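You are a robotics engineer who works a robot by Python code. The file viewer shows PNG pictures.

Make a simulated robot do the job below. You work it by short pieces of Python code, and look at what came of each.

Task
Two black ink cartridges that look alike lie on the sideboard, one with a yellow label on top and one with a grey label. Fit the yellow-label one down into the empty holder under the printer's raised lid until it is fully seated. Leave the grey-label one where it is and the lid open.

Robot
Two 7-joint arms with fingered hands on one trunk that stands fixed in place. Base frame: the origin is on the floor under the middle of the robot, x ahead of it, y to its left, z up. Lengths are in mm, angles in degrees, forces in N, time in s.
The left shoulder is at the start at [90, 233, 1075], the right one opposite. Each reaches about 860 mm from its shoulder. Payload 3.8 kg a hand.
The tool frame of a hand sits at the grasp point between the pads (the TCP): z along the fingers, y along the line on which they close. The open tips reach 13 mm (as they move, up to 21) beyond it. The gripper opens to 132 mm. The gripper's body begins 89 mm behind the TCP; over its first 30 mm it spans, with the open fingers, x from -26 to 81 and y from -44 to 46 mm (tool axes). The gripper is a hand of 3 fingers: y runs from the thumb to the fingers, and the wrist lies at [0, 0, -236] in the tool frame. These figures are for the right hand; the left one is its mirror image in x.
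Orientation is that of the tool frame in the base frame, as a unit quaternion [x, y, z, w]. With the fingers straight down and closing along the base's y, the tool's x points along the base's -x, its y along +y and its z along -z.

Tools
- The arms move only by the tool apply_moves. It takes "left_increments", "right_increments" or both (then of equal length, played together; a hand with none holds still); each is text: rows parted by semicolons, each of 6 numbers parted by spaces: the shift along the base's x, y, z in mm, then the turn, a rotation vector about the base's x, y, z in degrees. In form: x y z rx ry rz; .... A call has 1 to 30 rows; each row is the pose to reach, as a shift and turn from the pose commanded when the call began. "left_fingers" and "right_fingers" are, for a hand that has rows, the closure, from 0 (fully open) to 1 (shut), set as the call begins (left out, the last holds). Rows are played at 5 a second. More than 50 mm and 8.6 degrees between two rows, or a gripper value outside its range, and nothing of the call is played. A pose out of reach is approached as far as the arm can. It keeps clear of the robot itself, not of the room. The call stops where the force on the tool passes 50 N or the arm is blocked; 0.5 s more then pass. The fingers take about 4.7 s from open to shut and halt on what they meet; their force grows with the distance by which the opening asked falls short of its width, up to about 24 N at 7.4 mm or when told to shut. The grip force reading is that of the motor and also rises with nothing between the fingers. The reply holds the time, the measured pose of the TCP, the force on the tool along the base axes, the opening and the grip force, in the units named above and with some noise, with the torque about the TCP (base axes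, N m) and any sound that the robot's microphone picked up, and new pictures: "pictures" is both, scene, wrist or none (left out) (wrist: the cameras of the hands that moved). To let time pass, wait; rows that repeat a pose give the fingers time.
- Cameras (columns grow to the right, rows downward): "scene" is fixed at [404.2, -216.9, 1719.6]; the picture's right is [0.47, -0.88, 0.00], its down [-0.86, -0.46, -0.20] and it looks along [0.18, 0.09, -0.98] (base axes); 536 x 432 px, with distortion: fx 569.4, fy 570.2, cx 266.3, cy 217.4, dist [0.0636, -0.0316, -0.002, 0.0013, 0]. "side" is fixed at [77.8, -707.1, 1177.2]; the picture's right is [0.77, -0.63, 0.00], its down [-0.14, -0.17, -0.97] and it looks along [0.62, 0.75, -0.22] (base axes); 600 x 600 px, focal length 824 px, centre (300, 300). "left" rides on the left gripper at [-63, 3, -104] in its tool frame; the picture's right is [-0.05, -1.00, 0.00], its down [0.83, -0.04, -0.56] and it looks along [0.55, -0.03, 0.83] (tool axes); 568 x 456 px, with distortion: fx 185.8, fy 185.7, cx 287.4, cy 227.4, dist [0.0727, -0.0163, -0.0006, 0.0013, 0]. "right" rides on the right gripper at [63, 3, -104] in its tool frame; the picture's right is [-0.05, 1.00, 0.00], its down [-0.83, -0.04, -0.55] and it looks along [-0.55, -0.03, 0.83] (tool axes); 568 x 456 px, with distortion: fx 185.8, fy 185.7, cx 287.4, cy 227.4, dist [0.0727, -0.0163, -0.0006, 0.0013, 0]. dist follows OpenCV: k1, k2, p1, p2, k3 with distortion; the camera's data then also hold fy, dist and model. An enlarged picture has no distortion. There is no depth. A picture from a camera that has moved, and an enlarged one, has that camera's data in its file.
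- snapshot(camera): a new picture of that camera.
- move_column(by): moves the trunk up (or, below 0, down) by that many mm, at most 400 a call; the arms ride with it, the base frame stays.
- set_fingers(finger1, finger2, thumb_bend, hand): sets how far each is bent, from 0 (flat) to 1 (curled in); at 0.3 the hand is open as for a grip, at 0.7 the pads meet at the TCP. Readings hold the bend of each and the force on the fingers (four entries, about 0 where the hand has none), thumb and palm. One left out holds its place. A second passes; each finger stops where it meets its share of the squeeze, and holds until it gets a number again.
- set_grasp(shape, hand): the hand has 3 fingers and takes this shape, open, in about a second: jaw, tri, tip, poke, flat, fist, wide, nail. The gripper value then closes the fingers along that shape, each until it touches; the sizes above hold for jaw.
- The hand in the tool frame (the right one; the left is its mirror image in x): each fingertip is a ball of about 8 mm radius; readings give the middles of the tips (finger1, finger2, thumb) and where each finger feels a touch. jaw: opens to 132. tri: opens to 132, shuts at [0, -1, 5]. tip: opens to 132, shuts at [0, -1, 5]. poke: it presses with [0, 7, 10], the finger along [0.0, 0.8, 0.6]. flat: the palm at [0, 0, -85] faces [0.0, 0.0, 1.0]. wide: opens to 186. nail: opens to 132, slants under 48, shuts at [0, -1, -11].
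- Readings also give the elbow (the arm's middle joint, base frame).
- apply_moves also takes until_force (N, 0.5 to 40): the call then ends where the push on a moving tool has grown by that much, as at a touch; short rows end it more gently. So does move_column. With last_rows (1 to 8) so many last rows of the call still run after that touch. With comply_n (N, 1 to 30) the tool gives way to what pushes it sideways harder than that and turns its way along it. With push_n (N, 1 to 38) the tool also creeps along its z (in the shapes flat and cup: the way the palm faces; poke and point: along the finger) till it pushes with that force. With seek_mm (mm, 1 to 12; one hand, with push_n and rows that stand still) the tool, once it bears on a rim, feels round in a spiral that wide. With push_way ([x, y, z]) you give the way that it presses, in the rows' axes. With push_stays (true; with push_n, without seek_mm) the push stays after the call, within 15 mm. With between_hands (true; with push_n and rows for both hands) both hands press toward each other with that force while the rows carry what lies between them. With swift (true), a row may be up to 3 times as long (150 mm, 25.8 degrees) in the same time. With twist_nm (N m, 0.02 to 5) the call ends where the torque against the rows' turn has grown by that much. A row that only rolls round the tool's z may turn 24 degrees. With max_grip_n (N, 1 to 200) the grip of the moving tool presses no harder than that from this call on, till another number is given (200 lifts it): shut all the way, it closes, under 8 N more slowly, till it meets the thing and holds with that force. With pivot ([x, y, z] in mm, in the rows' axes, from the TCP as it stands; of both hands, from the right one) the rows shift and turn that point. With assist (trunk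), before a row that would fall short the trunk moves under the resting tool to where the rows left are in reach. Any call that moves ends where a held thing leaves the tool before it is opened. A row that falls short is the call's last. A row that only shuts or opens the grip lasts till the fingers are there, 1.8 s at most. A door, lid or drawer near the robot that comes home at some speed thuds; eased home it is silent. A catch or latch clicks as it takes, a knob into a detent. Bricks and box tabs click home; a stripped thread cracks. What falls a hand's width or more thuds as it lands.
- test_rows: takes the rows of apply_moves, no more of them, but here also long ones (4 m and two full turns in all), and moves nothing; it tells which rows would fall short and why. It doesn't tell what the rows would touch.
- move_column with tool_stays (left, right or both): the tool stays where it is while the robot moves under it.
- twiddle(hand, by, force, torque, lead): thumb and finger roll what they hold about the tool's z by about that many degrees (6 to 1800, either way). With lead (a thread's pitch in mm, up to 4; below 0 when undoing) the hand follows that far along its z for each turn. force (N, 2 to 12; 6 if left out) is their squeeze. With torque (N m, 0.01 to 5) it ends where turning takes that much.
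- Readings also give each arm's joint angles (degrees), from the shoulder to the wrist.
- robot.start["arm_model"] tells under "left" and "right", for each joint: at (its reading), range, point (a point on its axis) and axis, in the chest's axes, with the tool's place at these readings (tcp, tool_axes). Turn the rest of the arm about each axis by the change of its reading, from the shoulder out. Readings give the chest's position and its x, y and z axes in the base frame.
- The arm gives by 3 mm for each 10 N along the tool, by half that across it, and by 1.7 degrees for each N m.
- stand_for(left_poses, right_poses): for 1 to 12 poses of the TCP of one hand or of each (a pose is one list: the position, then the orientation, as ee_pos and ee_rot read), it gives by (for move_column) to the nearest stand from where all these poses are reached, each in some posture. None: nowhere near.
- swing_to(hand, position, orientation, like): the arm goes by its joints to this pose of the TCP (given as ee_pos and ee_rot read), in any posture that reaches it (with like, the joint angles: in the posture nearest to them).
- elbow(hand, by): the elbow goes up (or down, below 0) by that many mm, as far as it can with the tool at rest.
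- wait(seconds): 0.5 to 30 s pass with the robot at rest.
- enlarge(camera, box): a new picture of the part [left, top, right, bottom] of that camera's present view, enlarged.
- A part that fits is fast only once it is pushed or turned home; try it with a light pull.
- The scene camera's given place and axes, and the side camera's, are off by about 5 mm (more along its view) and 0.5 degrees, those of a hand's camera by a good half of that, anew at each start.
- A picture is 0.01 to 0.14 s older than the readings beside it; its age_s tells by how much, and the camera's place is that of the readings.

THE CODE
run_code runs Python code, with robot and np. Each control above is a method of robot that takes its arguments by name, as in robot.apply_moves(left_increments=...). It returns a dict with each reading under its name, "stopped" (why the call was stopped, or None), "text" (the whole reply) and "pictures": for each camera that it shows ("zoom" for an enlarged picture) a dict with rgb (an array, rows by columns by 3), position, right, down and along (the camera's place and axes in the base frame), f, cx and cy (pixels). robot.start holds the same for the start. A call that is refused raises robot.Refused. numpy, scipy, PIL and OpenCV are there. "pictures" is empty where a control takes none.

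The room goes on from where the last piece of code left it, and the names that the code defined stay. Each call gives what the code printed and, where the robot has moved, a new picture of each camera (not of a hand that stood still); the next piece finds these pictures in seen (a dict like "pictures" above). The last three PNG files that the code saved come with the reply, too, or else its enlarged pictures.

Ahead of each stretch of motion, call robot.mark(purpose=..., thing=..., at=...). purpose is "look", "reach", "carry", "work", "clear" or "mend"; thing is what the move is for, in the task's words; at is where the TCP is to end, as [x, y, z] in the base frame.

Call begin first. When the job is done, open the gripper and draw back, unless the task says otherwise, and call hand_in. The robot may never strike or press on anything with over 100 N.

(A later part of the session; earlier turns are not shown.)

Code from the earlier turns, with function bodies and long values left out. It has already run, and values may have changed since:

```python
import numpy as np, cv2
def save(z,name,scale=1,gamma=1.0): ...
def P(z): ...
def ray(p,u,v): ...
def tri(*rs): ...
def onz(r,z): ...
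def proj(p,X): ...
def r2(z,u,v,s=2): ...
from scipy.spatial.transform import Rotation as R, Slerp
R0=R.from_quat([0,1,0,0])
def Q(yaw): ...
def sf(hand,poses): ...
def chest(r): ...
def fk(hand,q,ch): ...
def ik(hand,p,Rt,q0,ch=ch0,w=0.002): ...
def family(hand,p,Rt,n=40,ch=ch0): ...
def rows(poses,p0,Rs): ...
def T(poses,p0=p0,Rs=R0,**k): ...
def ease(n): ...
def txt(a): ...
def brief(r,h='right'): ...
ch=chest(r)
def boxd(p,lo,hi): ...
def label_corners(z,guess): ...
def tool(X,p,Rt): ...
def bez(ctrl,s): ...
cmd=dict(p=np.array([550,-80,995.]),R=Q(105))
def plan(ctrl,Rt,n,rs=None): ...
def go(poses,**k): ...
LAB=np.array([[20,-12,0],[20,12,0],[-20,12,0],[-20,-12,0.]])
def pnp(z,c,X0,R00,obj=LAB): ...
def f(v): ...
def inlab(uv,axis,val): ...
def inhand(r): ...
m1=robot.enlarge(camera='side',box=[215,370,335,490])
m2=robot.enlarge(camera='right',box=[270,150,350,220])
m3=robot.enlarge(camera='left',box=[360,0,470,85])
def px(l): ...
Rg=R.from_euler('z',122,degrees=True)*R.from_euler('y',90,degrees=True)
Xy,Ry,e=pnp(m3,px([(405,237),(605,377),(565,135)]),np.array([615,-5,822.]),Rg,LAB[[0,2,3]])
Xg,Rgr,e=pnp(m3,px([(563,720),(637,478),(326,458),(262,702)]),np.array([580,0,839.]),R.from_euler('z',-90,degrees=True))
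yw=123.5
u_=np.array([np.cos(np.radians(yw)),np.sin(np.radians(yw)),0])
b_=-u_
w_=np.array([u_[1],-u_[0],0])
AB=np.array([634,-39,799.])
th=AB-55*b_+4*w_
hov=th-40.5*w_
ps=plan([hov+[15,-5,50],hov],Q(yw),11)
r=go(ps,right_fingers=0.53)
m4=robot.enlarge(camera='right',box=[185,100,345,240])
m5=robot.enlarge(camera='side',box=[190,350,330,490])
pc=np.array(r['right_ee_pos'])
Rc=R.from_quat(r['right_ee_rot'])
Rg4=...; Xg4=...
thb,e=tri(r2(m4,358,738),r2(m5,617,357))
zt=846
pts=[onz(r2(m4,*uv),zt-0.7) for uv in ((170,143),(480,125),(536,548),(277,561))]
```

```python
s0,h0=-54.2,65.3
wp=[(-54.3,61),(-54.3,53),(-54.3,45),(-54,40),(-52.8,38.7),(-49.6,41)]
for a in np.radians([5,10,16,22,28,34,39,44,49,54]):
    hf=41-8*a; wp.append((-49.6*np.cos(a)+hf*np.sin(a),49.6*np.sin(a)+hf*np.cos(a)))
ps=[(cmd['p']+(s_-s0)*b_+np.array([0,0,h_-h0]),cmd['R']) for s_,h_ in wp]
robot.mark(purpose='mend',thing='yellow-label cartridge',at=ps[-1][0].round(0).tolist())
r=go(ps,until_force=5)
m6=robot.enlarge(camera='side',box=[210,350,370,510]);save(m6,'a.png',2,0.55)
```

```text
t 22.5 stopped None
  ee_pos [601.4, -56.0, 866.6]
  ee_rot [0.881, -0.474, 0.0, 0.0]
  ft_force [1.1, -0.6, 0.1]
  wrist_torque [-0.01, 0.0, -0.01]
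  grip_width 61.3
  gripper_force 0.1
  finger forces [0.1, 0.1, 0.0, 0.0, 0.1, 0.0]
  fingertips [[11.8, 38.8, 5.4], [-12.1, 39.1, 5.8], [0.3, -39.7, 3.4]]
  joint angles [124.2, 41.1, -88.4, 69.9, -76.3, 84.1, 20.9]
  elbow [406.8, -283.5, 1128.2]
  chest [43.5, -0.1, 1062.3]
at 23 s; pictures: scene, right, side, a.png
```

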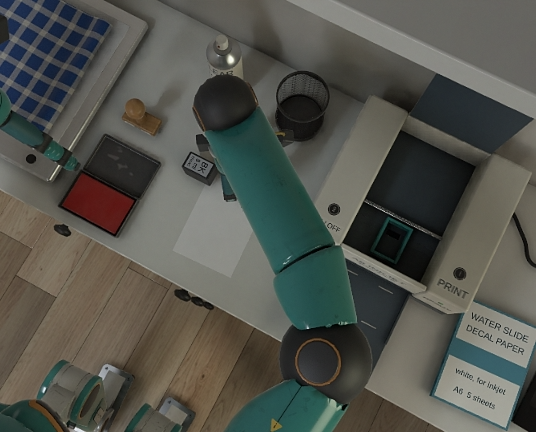

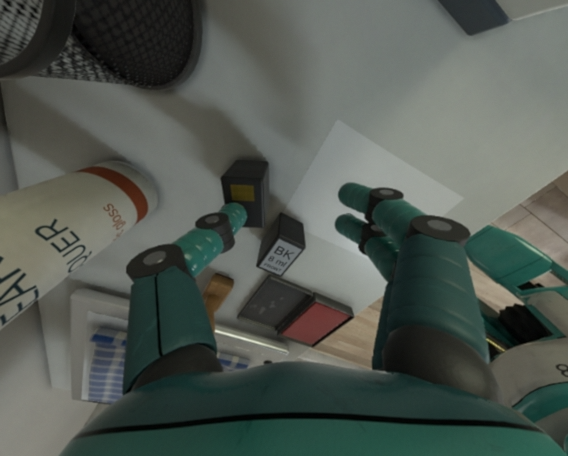

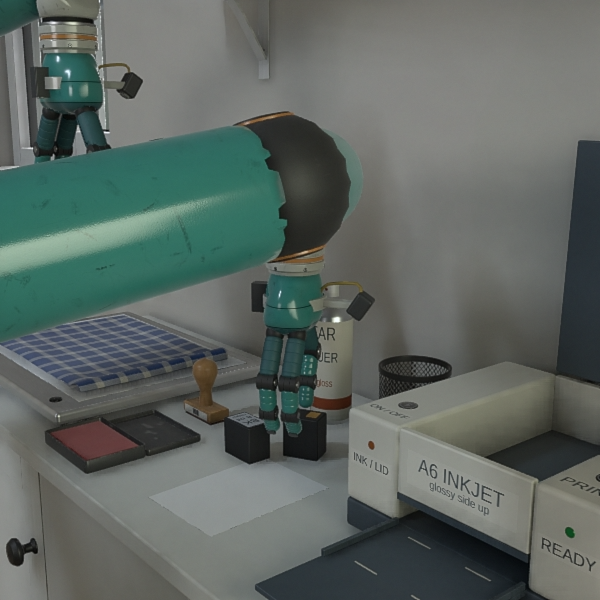

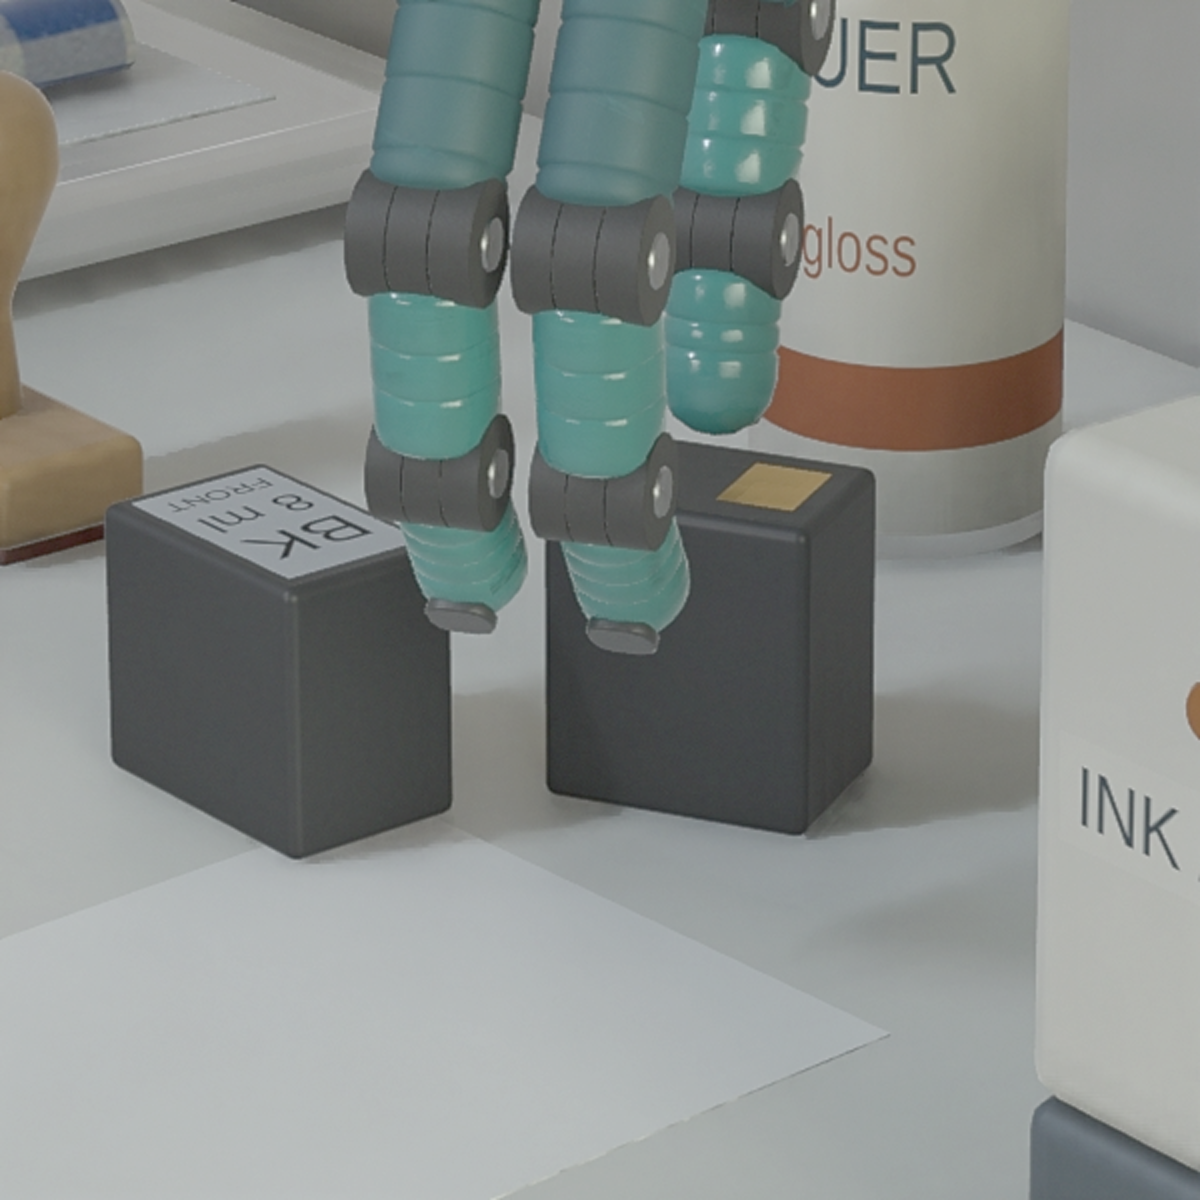

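```python
m7=robot.enlarge(camera='right',box=[190,145,330,280]);save(m7,'a.png',2,0.55)
PAD0=np.array([[623.1,-42.3,847.6],[636.1,-33.4,847.6],[629.5,-23.2,847.4],[616.4,-32.,847.3]])
cp=label_corners(m7,PAD0+17*b_)
pads=np.array([tri(ray(m7,*a),r2(m6,*b))[0] for a,b in zip(cp,((793,511),(833,473),(756,463),(715,501)))])
print(pads,pads.mean(0)-PAD0.mean(0))
dw=(pads[1]-pads[0]+pads[2]-pads[3]);du=(pads[2]-pads[1]+pads[3]-pads[0]);print(np.degrees(np.arctan2(dw[1],dw[0]))+90,np.degrees(np.arctan2(du[1],du[0])))
pc=np.array(r['right_ee_pos']);Rc=R.from_quat(r['right_ee_rot'])
def HQ(yaw,lean):  # lean>0: wrist leans to the camera (FRONT) side
    return R.from_euler('z',yaw,degrees=True)*R.from_euler('y',-lean,degrees=True)*R0
print(HQ(0,55).apply([0,0,-236]))
```

```text
[[631.5 -57.4 846.9]
 [645.6 -50.1 847.2]
 [639.9 -39.2 846.9]
 [625.8 -46.5 846.5]] [  9.4 -15.6  -0.6]
117.31426902198075 117.5638762919942
[-193.3    0.   135.4]
at 23 s; pictures: a.png
```

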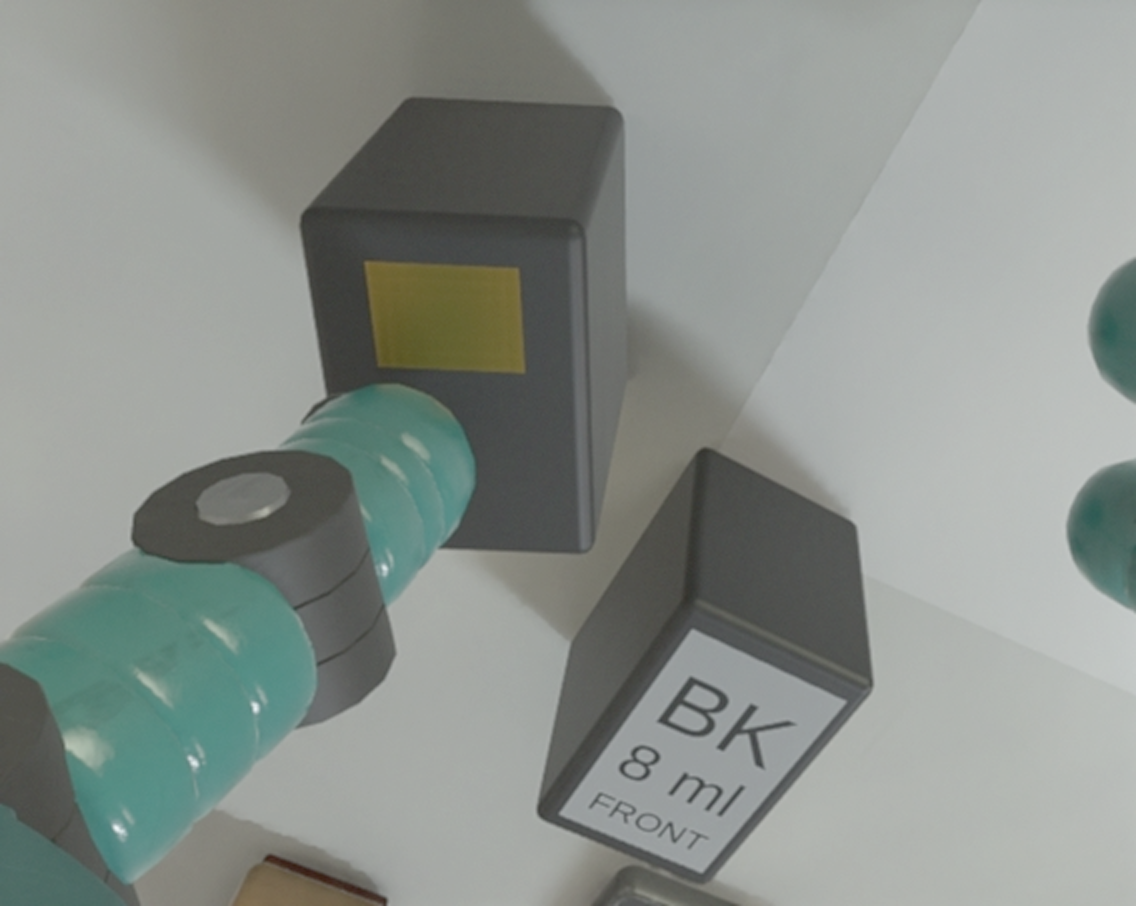

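```python
G=np.array([632.9,-36.2,834.5]);Rg1=HQ(117.5,-15)
T([(G+[0,0,32],Rg1),(G,Rg1),(G+[3,-15,20],Rg1),([630,-85,865],HQ(60,0)),([625,-100,860],HQ(10,30)),([625,-100,845],HQ(0,58)),([625,-100,828],HQ(0,58)),([622,-100,833],HQ(0,0))],cmd['p'],cmd['R'])
off=cmd['p']-pc;print('cmd-meas',off)
Gc=G+[-0.8,-0.5,0.8]
ps=plan([Gc+[-8,0,38],Gc+[1,3,40],Gc+[-2,2,30],Gc+[-1,1,15],Gc],Rg1,14,rs=lambda s:np.clip(s/0.6,0,1))
for p_,R_ in ps: print(p_,'thumb',p_+R_.apply([0,-33,4])-G)
```

```text
right hand would fall short: row 7 (row 7: joint 5, 7 at its end (1 is at the shoulder); short by 18.0 mm and 1.0 degrees; another posture of the arm reaches the last pose; with assist the robot looks for a place from which the rows are in reach)
right fingertips at the last pose, as now bent (base frame): [[610.0, -61.0, 827.0], [634.0, -61.0, 827.0], [622.0, -140.0, 829.0]]

cmd-meas [ 0.6 -0.7 -0.1]
[603.6 -55.3 867. ] thumb [-1.8 -1.  28.5]
[607.7 -51.7 868.2] thumb [ 2.5  2.4 29.7]
[613.2 -47.1 869.7] thumb [ 8.3  6.6 31.2]
[618.9 -42.6 870.9] thumb [14.3 10.5 32.3]
[623.8 -39.1 871. ] thumb [19.6 13.5 32.4]
[627.3 -36.8 869.6] thumb [23.5 15.1 31.1]
[629.4 -35.6 866.4] thumb [25.9 15.6 28. ]
[630.5 -35.3 861.7] thumb [27.3 15.3 23.3]
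[631.  -35.4 855.9] thumb [27.8 15.1 17.5]
[631.3 -35.7 849.8] thumb [28.1 14.8 11.4]
[631.6 -36.1 844.1] thumb [28.4 14.4  5.7]
[631.8 -36.4 839.4] thumb [28.7 14.1  1.1]
[632.  -36.6 836.4] thumb [28.9 13.9 -2. ]
[632.1 -36.7 835.3] thumb [28.9 13.8 -3.1]
at 23 s; pictures: scene, side
```

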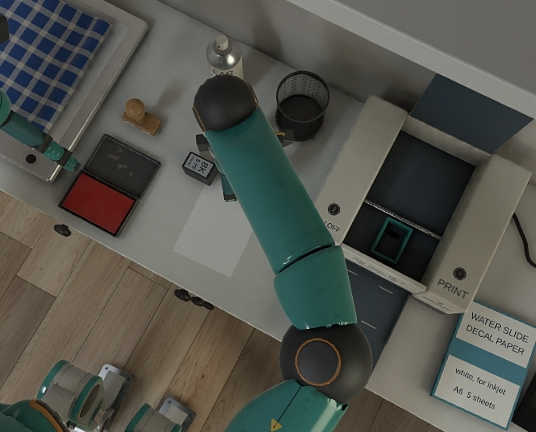

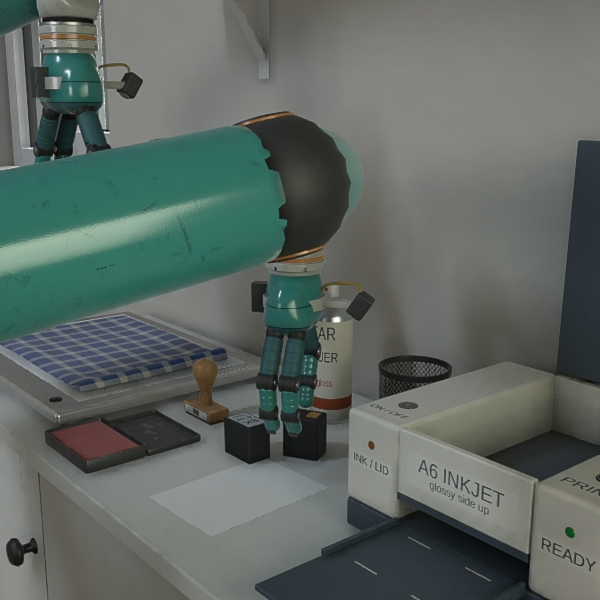

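```python
for yw_,ln,D in ((20,55,[628,-75]),(10,55,[625,-88]),(0,52,[625,-100])):
    D=np.array(D+[0.]);Z=lambda z:D+[0,0,z]
    print(yw_,ln)
    T([(G+[0,0,32],Rg1),(G,Rg1),(G+[3,-15,20],Rg1),(Z(865),HQ(65,5)),(Z(860),HQ(yw_+10,35)),(Z(845),HQ(yw_,ln)),(Z(826),HQ(yw_,ln)),(Z(833),HQ(yw_,0)),([610,-100,970],HQ(yw_/2,0)),([618,-319,960],Q(0)),([618,-319,880],Q(0))],cmd['p'],cmd['R'])
    print(ik('right',Z(828),HQ(yw_,ln),[100,50,-80,100,-120,60,150],ch))
```

```text
20 55
every row is in reach
right fingertips at the last pose, as now bent (base frame): [[606.0, -280.0, 874.0], [630.0, -280.0, 874.0], [618.0, -359.0, 876.0]]

(array([  92.5,   59.9,  -73.7,  115.1, -156.3,   58.3,  166.7]), np.float64(0.0013079174877585976))
10 55
every row is in reach
right fingertips at the last pose, as now bent (base frame): [[606.0, -280.0, 874.0], [630.0, -280.0, 874.0], [618.0, -359.0, 876.0]]

(array([  89.2,   56.1,  -69.1,  116.3, -159.4,   71.5,  171. ]), np.float64(9.36469990518806e-05))
0 52
every row is in reach
right fingertips at the last pose, as now bent (base frame): [[606.0, -280.0, 874.0], [630.0, -280.0, 874.0], [618.0, -359.0, 876.0]]

(array([  86.2,   50.5,  -62.1,  114.2, -158.4,   84. ,  171. ]), np.float64(0.00010713100438600397))
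at 23 s; pictures: scene, side
```

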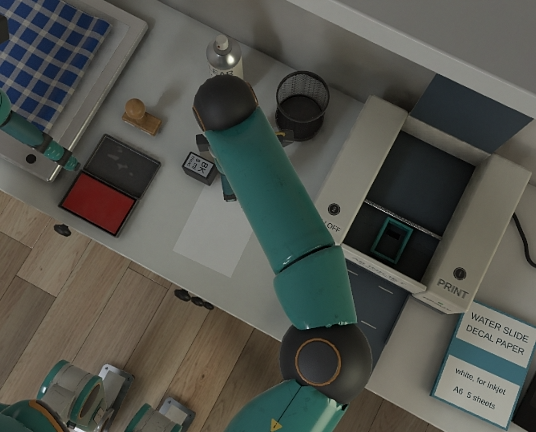

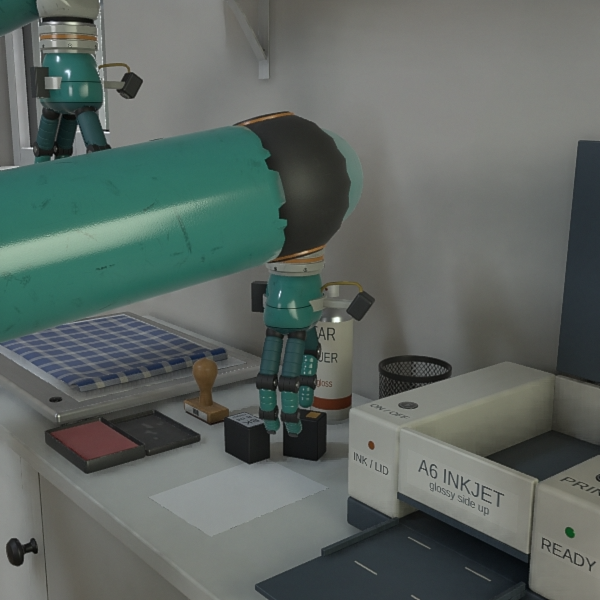

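```python
robot.mark(purpose='mend',thing='yellow-label cartridge',at=G.round(0).tolist())
r=go(ps,right_fingers=0.65)
def padpose(r,Xg,Rgs):
    z=robot.enlarge(camera='right',box=[205,130,375,290])
    PADO=np.array([[-6,8,0],[-6,-8,0],[6,-8,0],[6,8,0.]])
    c=label_corners(z,Rgs.apply(PADO)+Xg)
    Xp,Rp,e=pnp(z,c,Xg,Rgs,PADO)
    pc=np.array(r['right_ee_pos']);Rc=R.from_quat(r['right_ee_rot'])
    print('pad',Xp,Rp.as_euler('xyz',degrees=True),round(e,2),'in tool',tool(Xp,pc,Rc),((Rc*R0.inv()).inv()*Rp).as_euler('xyz',degrees=True),'px',c.mean(0))
    return z,Xp,Rp
zp,Xp,Rp=padpose(r,pads.mean(0),R.from_euler('z',117.5,degrees=True));save(zp,'a.png',2,0.55)
```

```text
t 25.6 stopped None
  ee_pos [632.1, -36.3, 834.7]
  ee_rot [0.847, -0.515, 0.112, 0.067]
  ft_force [-0.3, 0.7, 0.1]
  wrist_torque [0.0, 0.0, 0.02]
  grip_width 46.2
  gripper_force 0.0
  finger forces [0.1, 0.0, 0.1, 0.0, 0.0, 0.1]
  fingertips [[12.1, 31.5, 5.5], [-11.8, 31.6, 5.4], [0.1, -32.4, 4.4]]
  joint angles [125.6, 27.5, -95.6, 58.2, -85.2, 85.6, 29.1]
  elbow [408.8, -207.5, 1115.8]
  chest [43.5, -0.1, 1062.3]
pad [635.8 -48.6 846. ] [ -3.3   2.5 117.1] 0.54 in tool [15.1  2.4 -7.6] [ -3.1 -12.5  -0.4] px [284.7 209.8]
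at 26 s; pictures: scene, right, side, a.png
```

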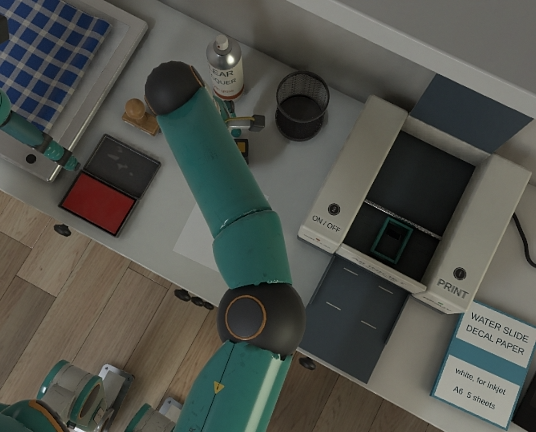

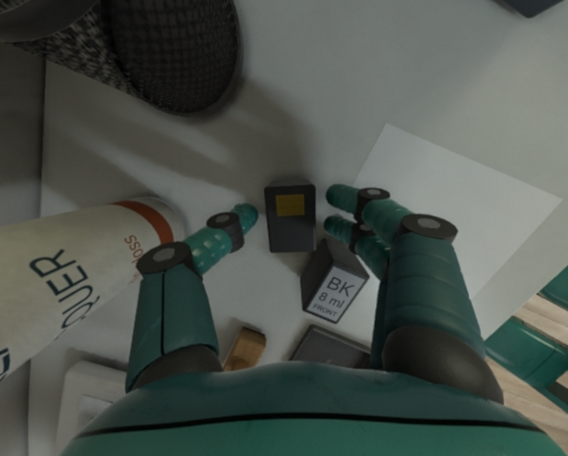

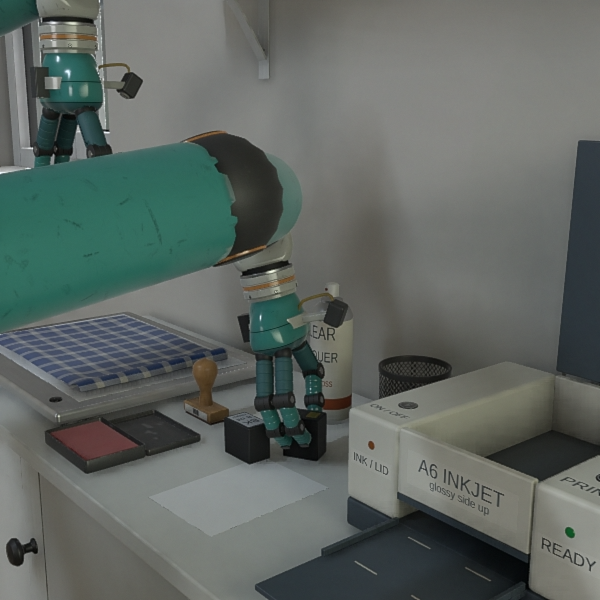

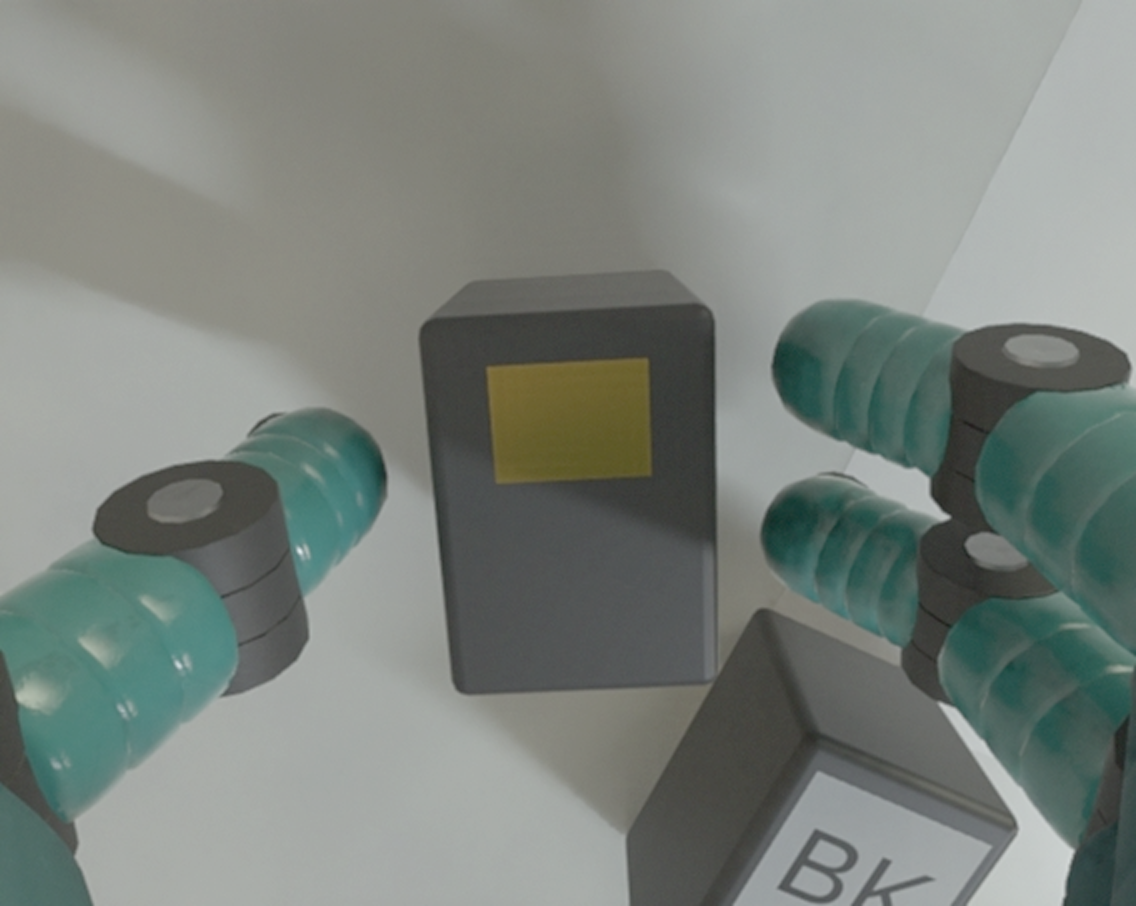

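```python
robot.mark(purpose='mend',thing='yellow-label cartridge',at=(G+[1,-3,6]).round(0).tolist())
r=go([(cmd['p'],cmd['R'])],right_fingers=0.84,max_grip_n=7)
zp,Xp,Rp=padpose(r,Xp,Rp)
if r['right_finger forces'][4]>3:
    r=go(plan([cmd['p']+[0,0,4],cmd['p']+[1.5,-3,6]],cmd['R'],4))
    zp,Xp,Rp=padpose(r,Xp+[1.5,-3,6],Rp);save(zp,'a.png',2,0.55)
m8=robot.enlarge(camera='side',box=[240,370,350,480]);save(m8,'b.png',2,0.55)
```

```text
t 26.6 stopped None
  ee_pos [632.1, -36.1, 835.2]
  ee_rot [0.847, -0.515, 0.112, 0.067]
  ft_force [-0.6, 0.3, 0.4]
  wrist_torque [0.01, 0.0, -0.03]
  grip_width 27.8
  gripper_force 6.4
  finger forces [2.6, 2.7, 0.0, 0.1, 5.2, 0.1]
  fingertips [[12.0, 21.9, 5.0], [-11.6, 22.4, 5.7], [0.1, -22.2, 3.2]]
  joint angles [125.7, 27.5, -95.6, 58.2, -85.2, 85.6, 29.1]
  elbow [408.8, -207.5, 1115.8]
  chest [43.4, -0.1, 1062.3]
pad [635.5 -48.5 845.7] [ -1.4   1.7 117.3] 0.8 in tool [14.9  2.7 -6.9] [ -1.3 -13.3  -0.1] px [286.  208.7]
t 27.8 stopped None
  ee_pos [632.2, -39.3, 839.6]
  ee_rot [0.847, -0.515, 0.112, 0.067]
  ft_force [0.7, -1.1, 0.2]
  wrist_torque [-0.01, 0.01, -0.03]
  grip_width 27.7
  gripper_force 7.3
  finger forces [2.4, 2.6, 0.1, 0.0, 5.1, 0.0]
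  fingertips [[12.0, 21.9, 5.0], [-11.6, 22.4, 5.7], [0.1, -22.2, 3.2]]
  joint angles [126.1, 28.0, -95.4, 58.1, -85.0, 86.1, 28.6]
  elbow [410.7, -209.8, 1118.6]
  chest [43.5, -0.1, 1062.3]
pad [638.3 -51.9 852.3] [ -2.9   2.1 117.3] 0.68 in tool [16.8  0.4 -8.6] [ -2.7 -12.9  -0.1] px [287.  208.5]
at 28 s; pictures: scene, right, side, a.png, b.png
```

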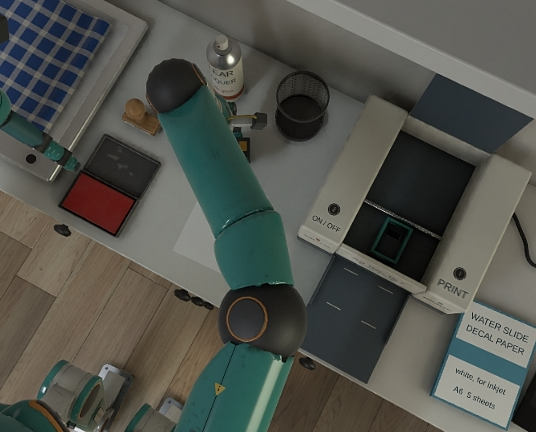

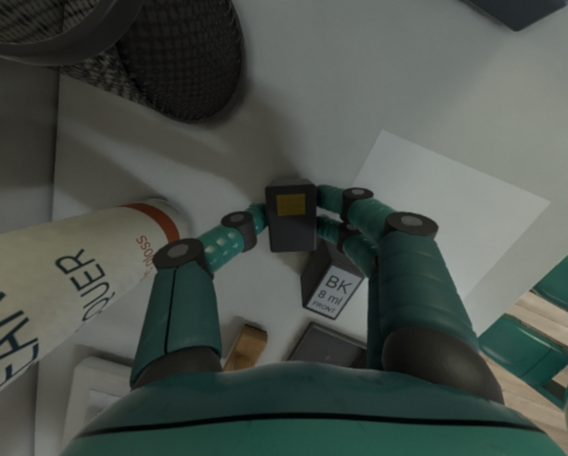

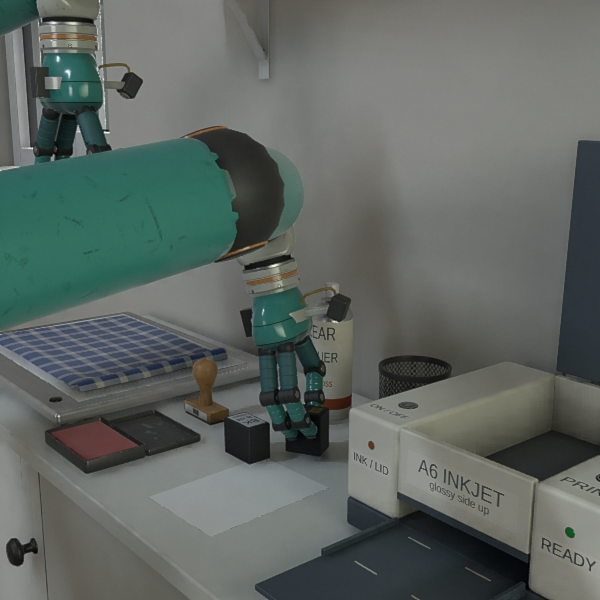

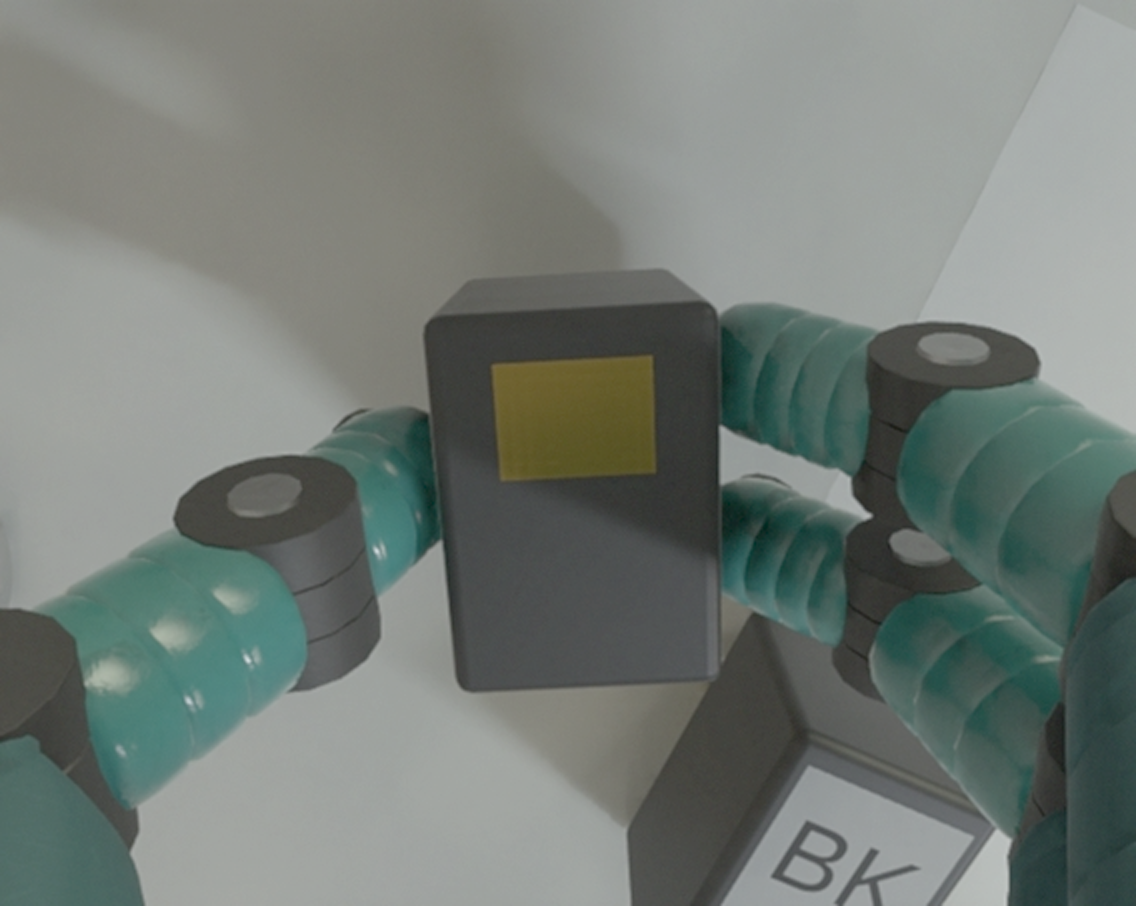

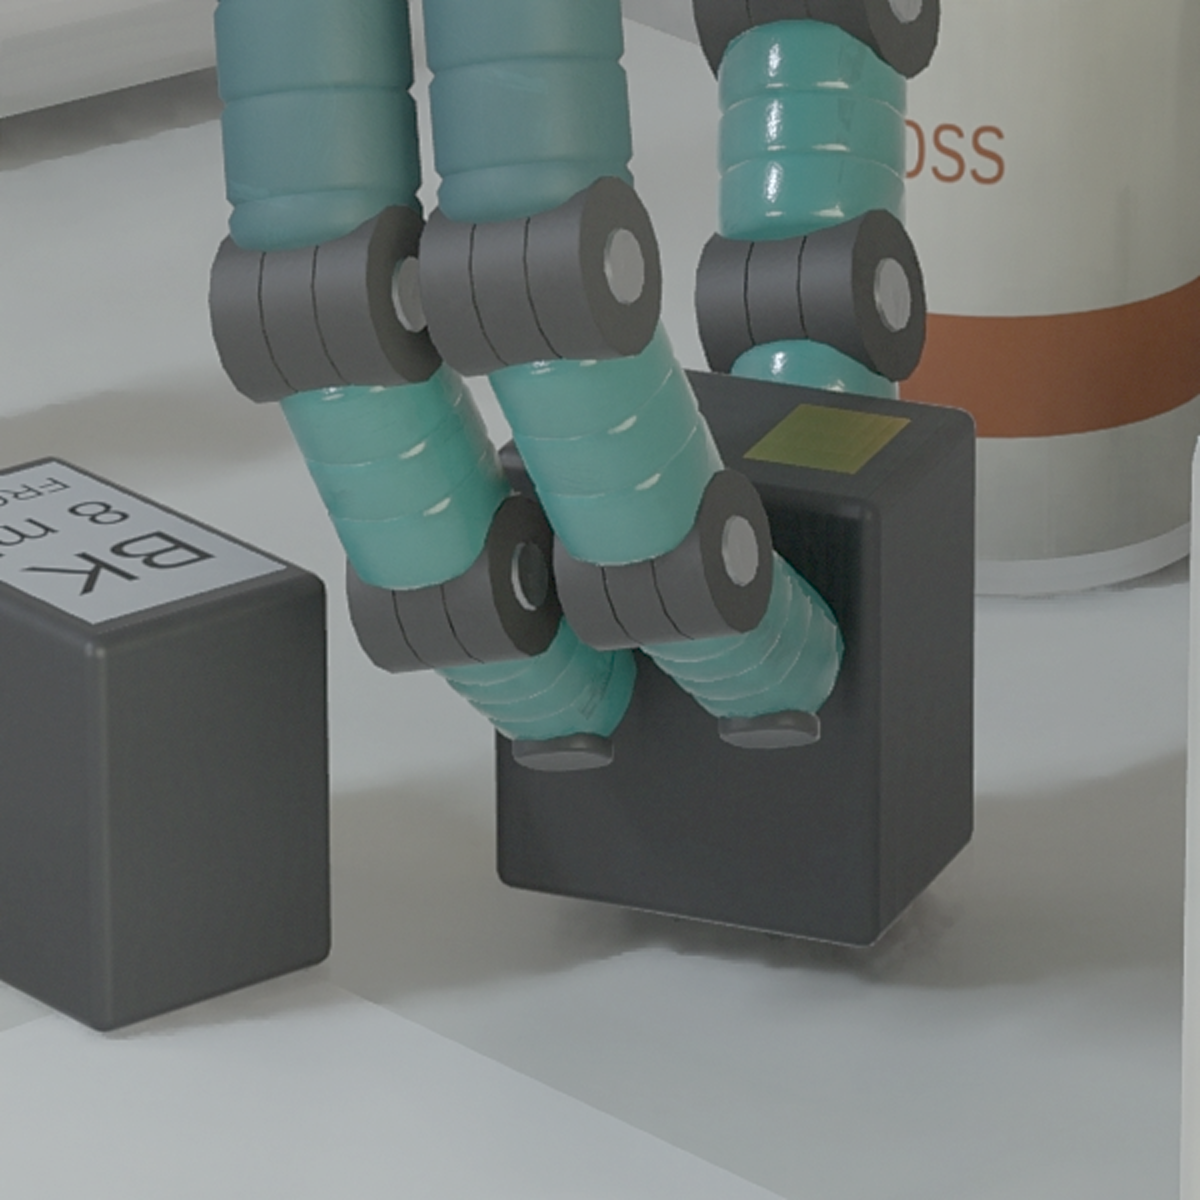

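```python
def handpts(op=30):
    y=op/2+8;k=48+(op-30)*0.2;dj=36+(op-30)*0.35
    H=[]
    for x,sg in ((12,1),(-12,1),(0,-1)):
        H+= [([x,sg*y,5],10),([x,sg*dj,-15],14),([x,sg*(dj+k)/2,-30],11),([x,sg*k,-46],15),([x,sg*(k+30)/2,-66],13)]
    H+=[([0,18,-110],30),([0,-18,-110],30),([68,3,-110],22),([-38,0,-115],18),([0,0,-165],36),([0,0,-236],58)]
    return H
def clear(ps,op=30,verbose=False):
    out=[]
    for p_,R_ in ps:
        W=[(p_+R_.apply(h),rad) for h,rad in handpts(op)]
        cyl=lambda w,c,rr,zt:np.hypot(max(0,np.linalg.norm(w[:2]-c)-rr),max(0,w[2]-zt))
        out.append([min(boxd(w,[564,-24,800],[597,25,843])-rad for w,rad in W),min(boxd(w,[562,-455,797],[795,-184,913])-rad for w,rad in W),
          min(cyl(w,np.array([743,-98]),42,896)-rad for w,rad in W),min(cyl(w,np.array([732,33]),27,972)-rad for w,rad in W),min(w[2]-rad-802 for w,rad in W)])
    out=np.array(out)
    print('clear grey/printer/cup/can/table',out.min(0),out.argmin(0))
s=ease(24)
Pp=bez([cmd['p'],cmd['p']+[6,-14,10],[640,-76,854],[632,-78,852],[630,-78,838]],s)
ps=[(p_,HQ(117.5-97.5*a,-15+70*a**1.3)) for p_,a in zip(Pp,s)]
clear(ps)
print(max((ps[i+1][1]*ps[i][1].inv()).magnitude() for i in range(len(ps)-1))*57.3)
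bb=np.array([0.462,-0.887,0]);ww=np.array([0.887,0.462,0])
corn=Rg1.inv().apply([a*bb+c*ww+[0,0,z_] for a in(-20,21) for c in(-15,15) for z_ in(-33,13)])
print(np.array([(p_+R_.apply(corn))[:,2].min()-802 for p_,R_ in ps]))
tr=robot.test_rows(right_increments=rows(ps+[(ps[-1][0]-[0,0,10],ps[-1][1])],cmd['p'],cmd['R']))['text'];print(tr)
```

```text
clear grey/printer/cup/can/table [ 7.   2.7  5.5 31.2 13.3] [ 0 14 10  0 23]
7.67936891130195
[ 6.5  6.9  7.5  8.2  8.8  9.4  9.9 10.2 10.4 10.4 10.2 10.   9.7  9.3  8.8  8.3  7.8  7.3  6.7  6.2  5.7  5.3  5.1  5. ]
every row is in reach
right fingertips at the last pose, as now bent (base frame): [[621.0, -59.0, 816.0], [633.0, -53.0, 835.0], [640.0, -98.0, 827.0]]
at 28 s; pictures: scene, side
```

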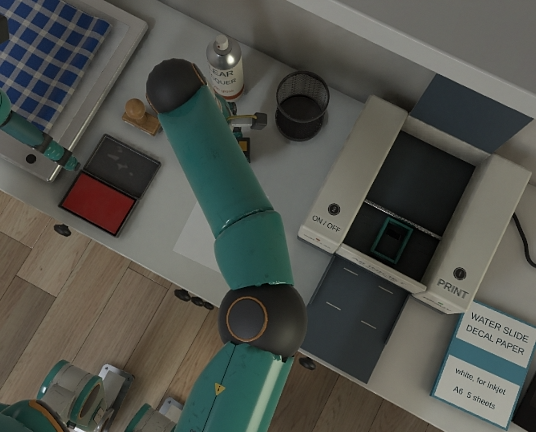

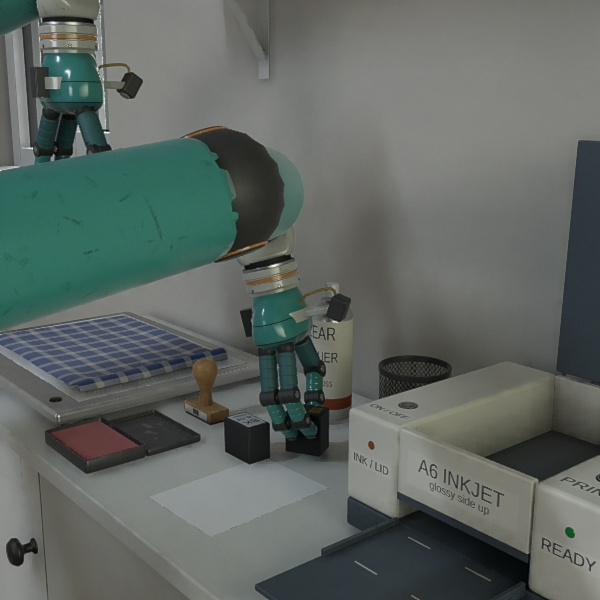

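```python
def sm(x): x=np.clip(x,0,1);return x*x*(3-2*x)
n=29;t=np.arange(1,n+1)/n
Pp=bez([cmd['p'],[632,-50,850],[626,-68,856],[628,-78,856],[630,-78,838]],sm(t))
ps=[(p_,HQ(117.5-97.5*sm(a/0.8),-15+12*sm(a/0.55)+58*sm((a-0.42)/0.58))) for p_,a in zip(Pp,t)]
clear(ps);clear(ps[5:])
print(max((ps[i+1][1]*ps[i][1].inv()).magnitude() for i in range(len(ps)-1))*57.3)
print(np.array([(p_+R_.apply(corn))[:,2].min()-802 for p_,R_ in ps]))
tr=robot.test_rows(right_increments=rows(ps+[(ps[-1][0]-[0,0,10],ps[-1][1])],cmd['p'],cmd['R']))['text'];print(tr)
```

```text
clear grey/printer/cup/can/table [ 5.6 29.2 14.8 31.2 13.3] [ 5 28 11  0 28]
clear grey/printer/cup/can/table [ 5.6 29.2 14.8 38.4 13.3] [ 0 23  6  0 23]
6.5470604470602725
[ 6.4  6.6  6.9  7.4  8.   8.6  9.3 10.1 10.9 11.6 12.4 13.  13.4 13.3 13.  12.3 11.5 10.5  9.5  8.4  7.5  6.7  6.1  5.6  5.3  5.1  5.   5.   5. ]
every row is in reach
right fingertips at the last pose, as now bent (base frame): [[621.0, -59.0, 816.0], [633.0, -53.0, 835.0], [640.0, -98.0, 827.0]]
at 28 s; pictures: scene, side
```

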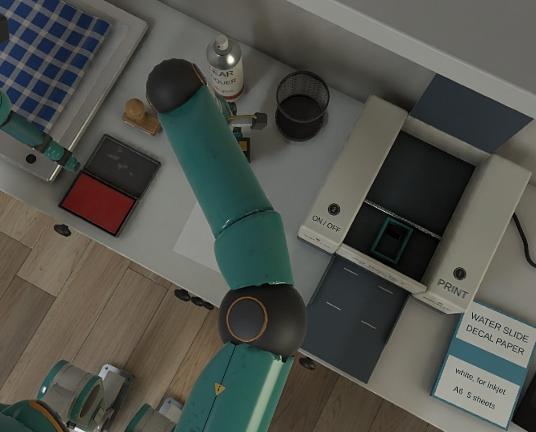

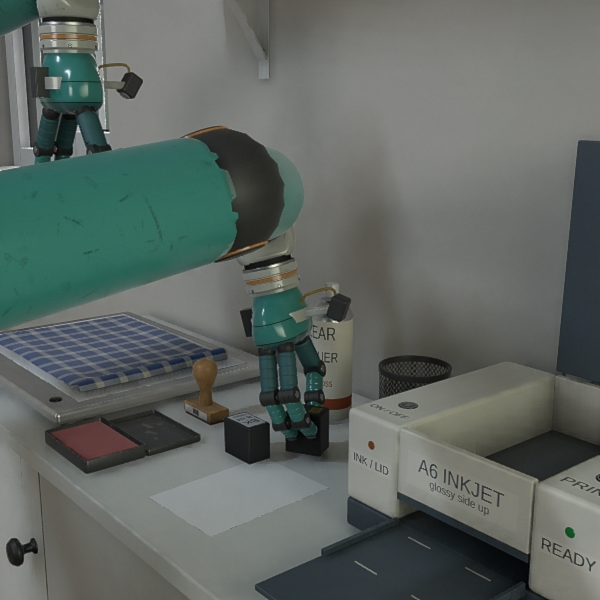

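```python
Pp=bez([cmd['p'],[635,-56,854],[626,-68,856],[628,-78,857],[630,-78,839]],sm(t))
ps=[(p_,R_) for p_,(_,R_) in zip(Pp,ps)]
clear(ps)
robot.mark(purpose='mend',thing='yellow-label cartridge',at=[630,-78,830])
r=go(ps)
m9=robot.enlarge(camera='right',box=[205,130,375,290]);save(m9,'a.png',2,0.55)
m10=robot.enlarge(camera='side',box=[230,360,380,510]);save(m10,'b.png',2,0.55)
```

```text
clear grey/printer/cup/can/table [ 7.  29.2 13.2 31.3 14.3] [ 0 28 11  0 28]
t 34.0 stopped None
  ee_pos [632.3, -77.4, 840.4]
  ee_rot [-0.154, 0.873, 0.08, 0.455]
  ft_force [-0.9, 0.3, -0.4]
  wrist_torque [0.02, 0.03, 0.05]
  grip_width 27.7
  gripper_force 6.6
  finger forces [2.6, 2.6, 0.0, 0.1, 5.1, 0.0]
  fingertips [[12.0, 21.9, 5.0], [-11.6, 22.4, 5.7], [0.1, -22.2, 3.2]]
  joint angles [100.4, 62.2, -81.5, 115.6, -154.6, 55.9, 171.5]
  elbow [355.6, -418.7, 1043.6]
  chest [43.6, -0.1, 1062.5]
at 34 s; pictures: scene, right, side, a.png, b.png
```

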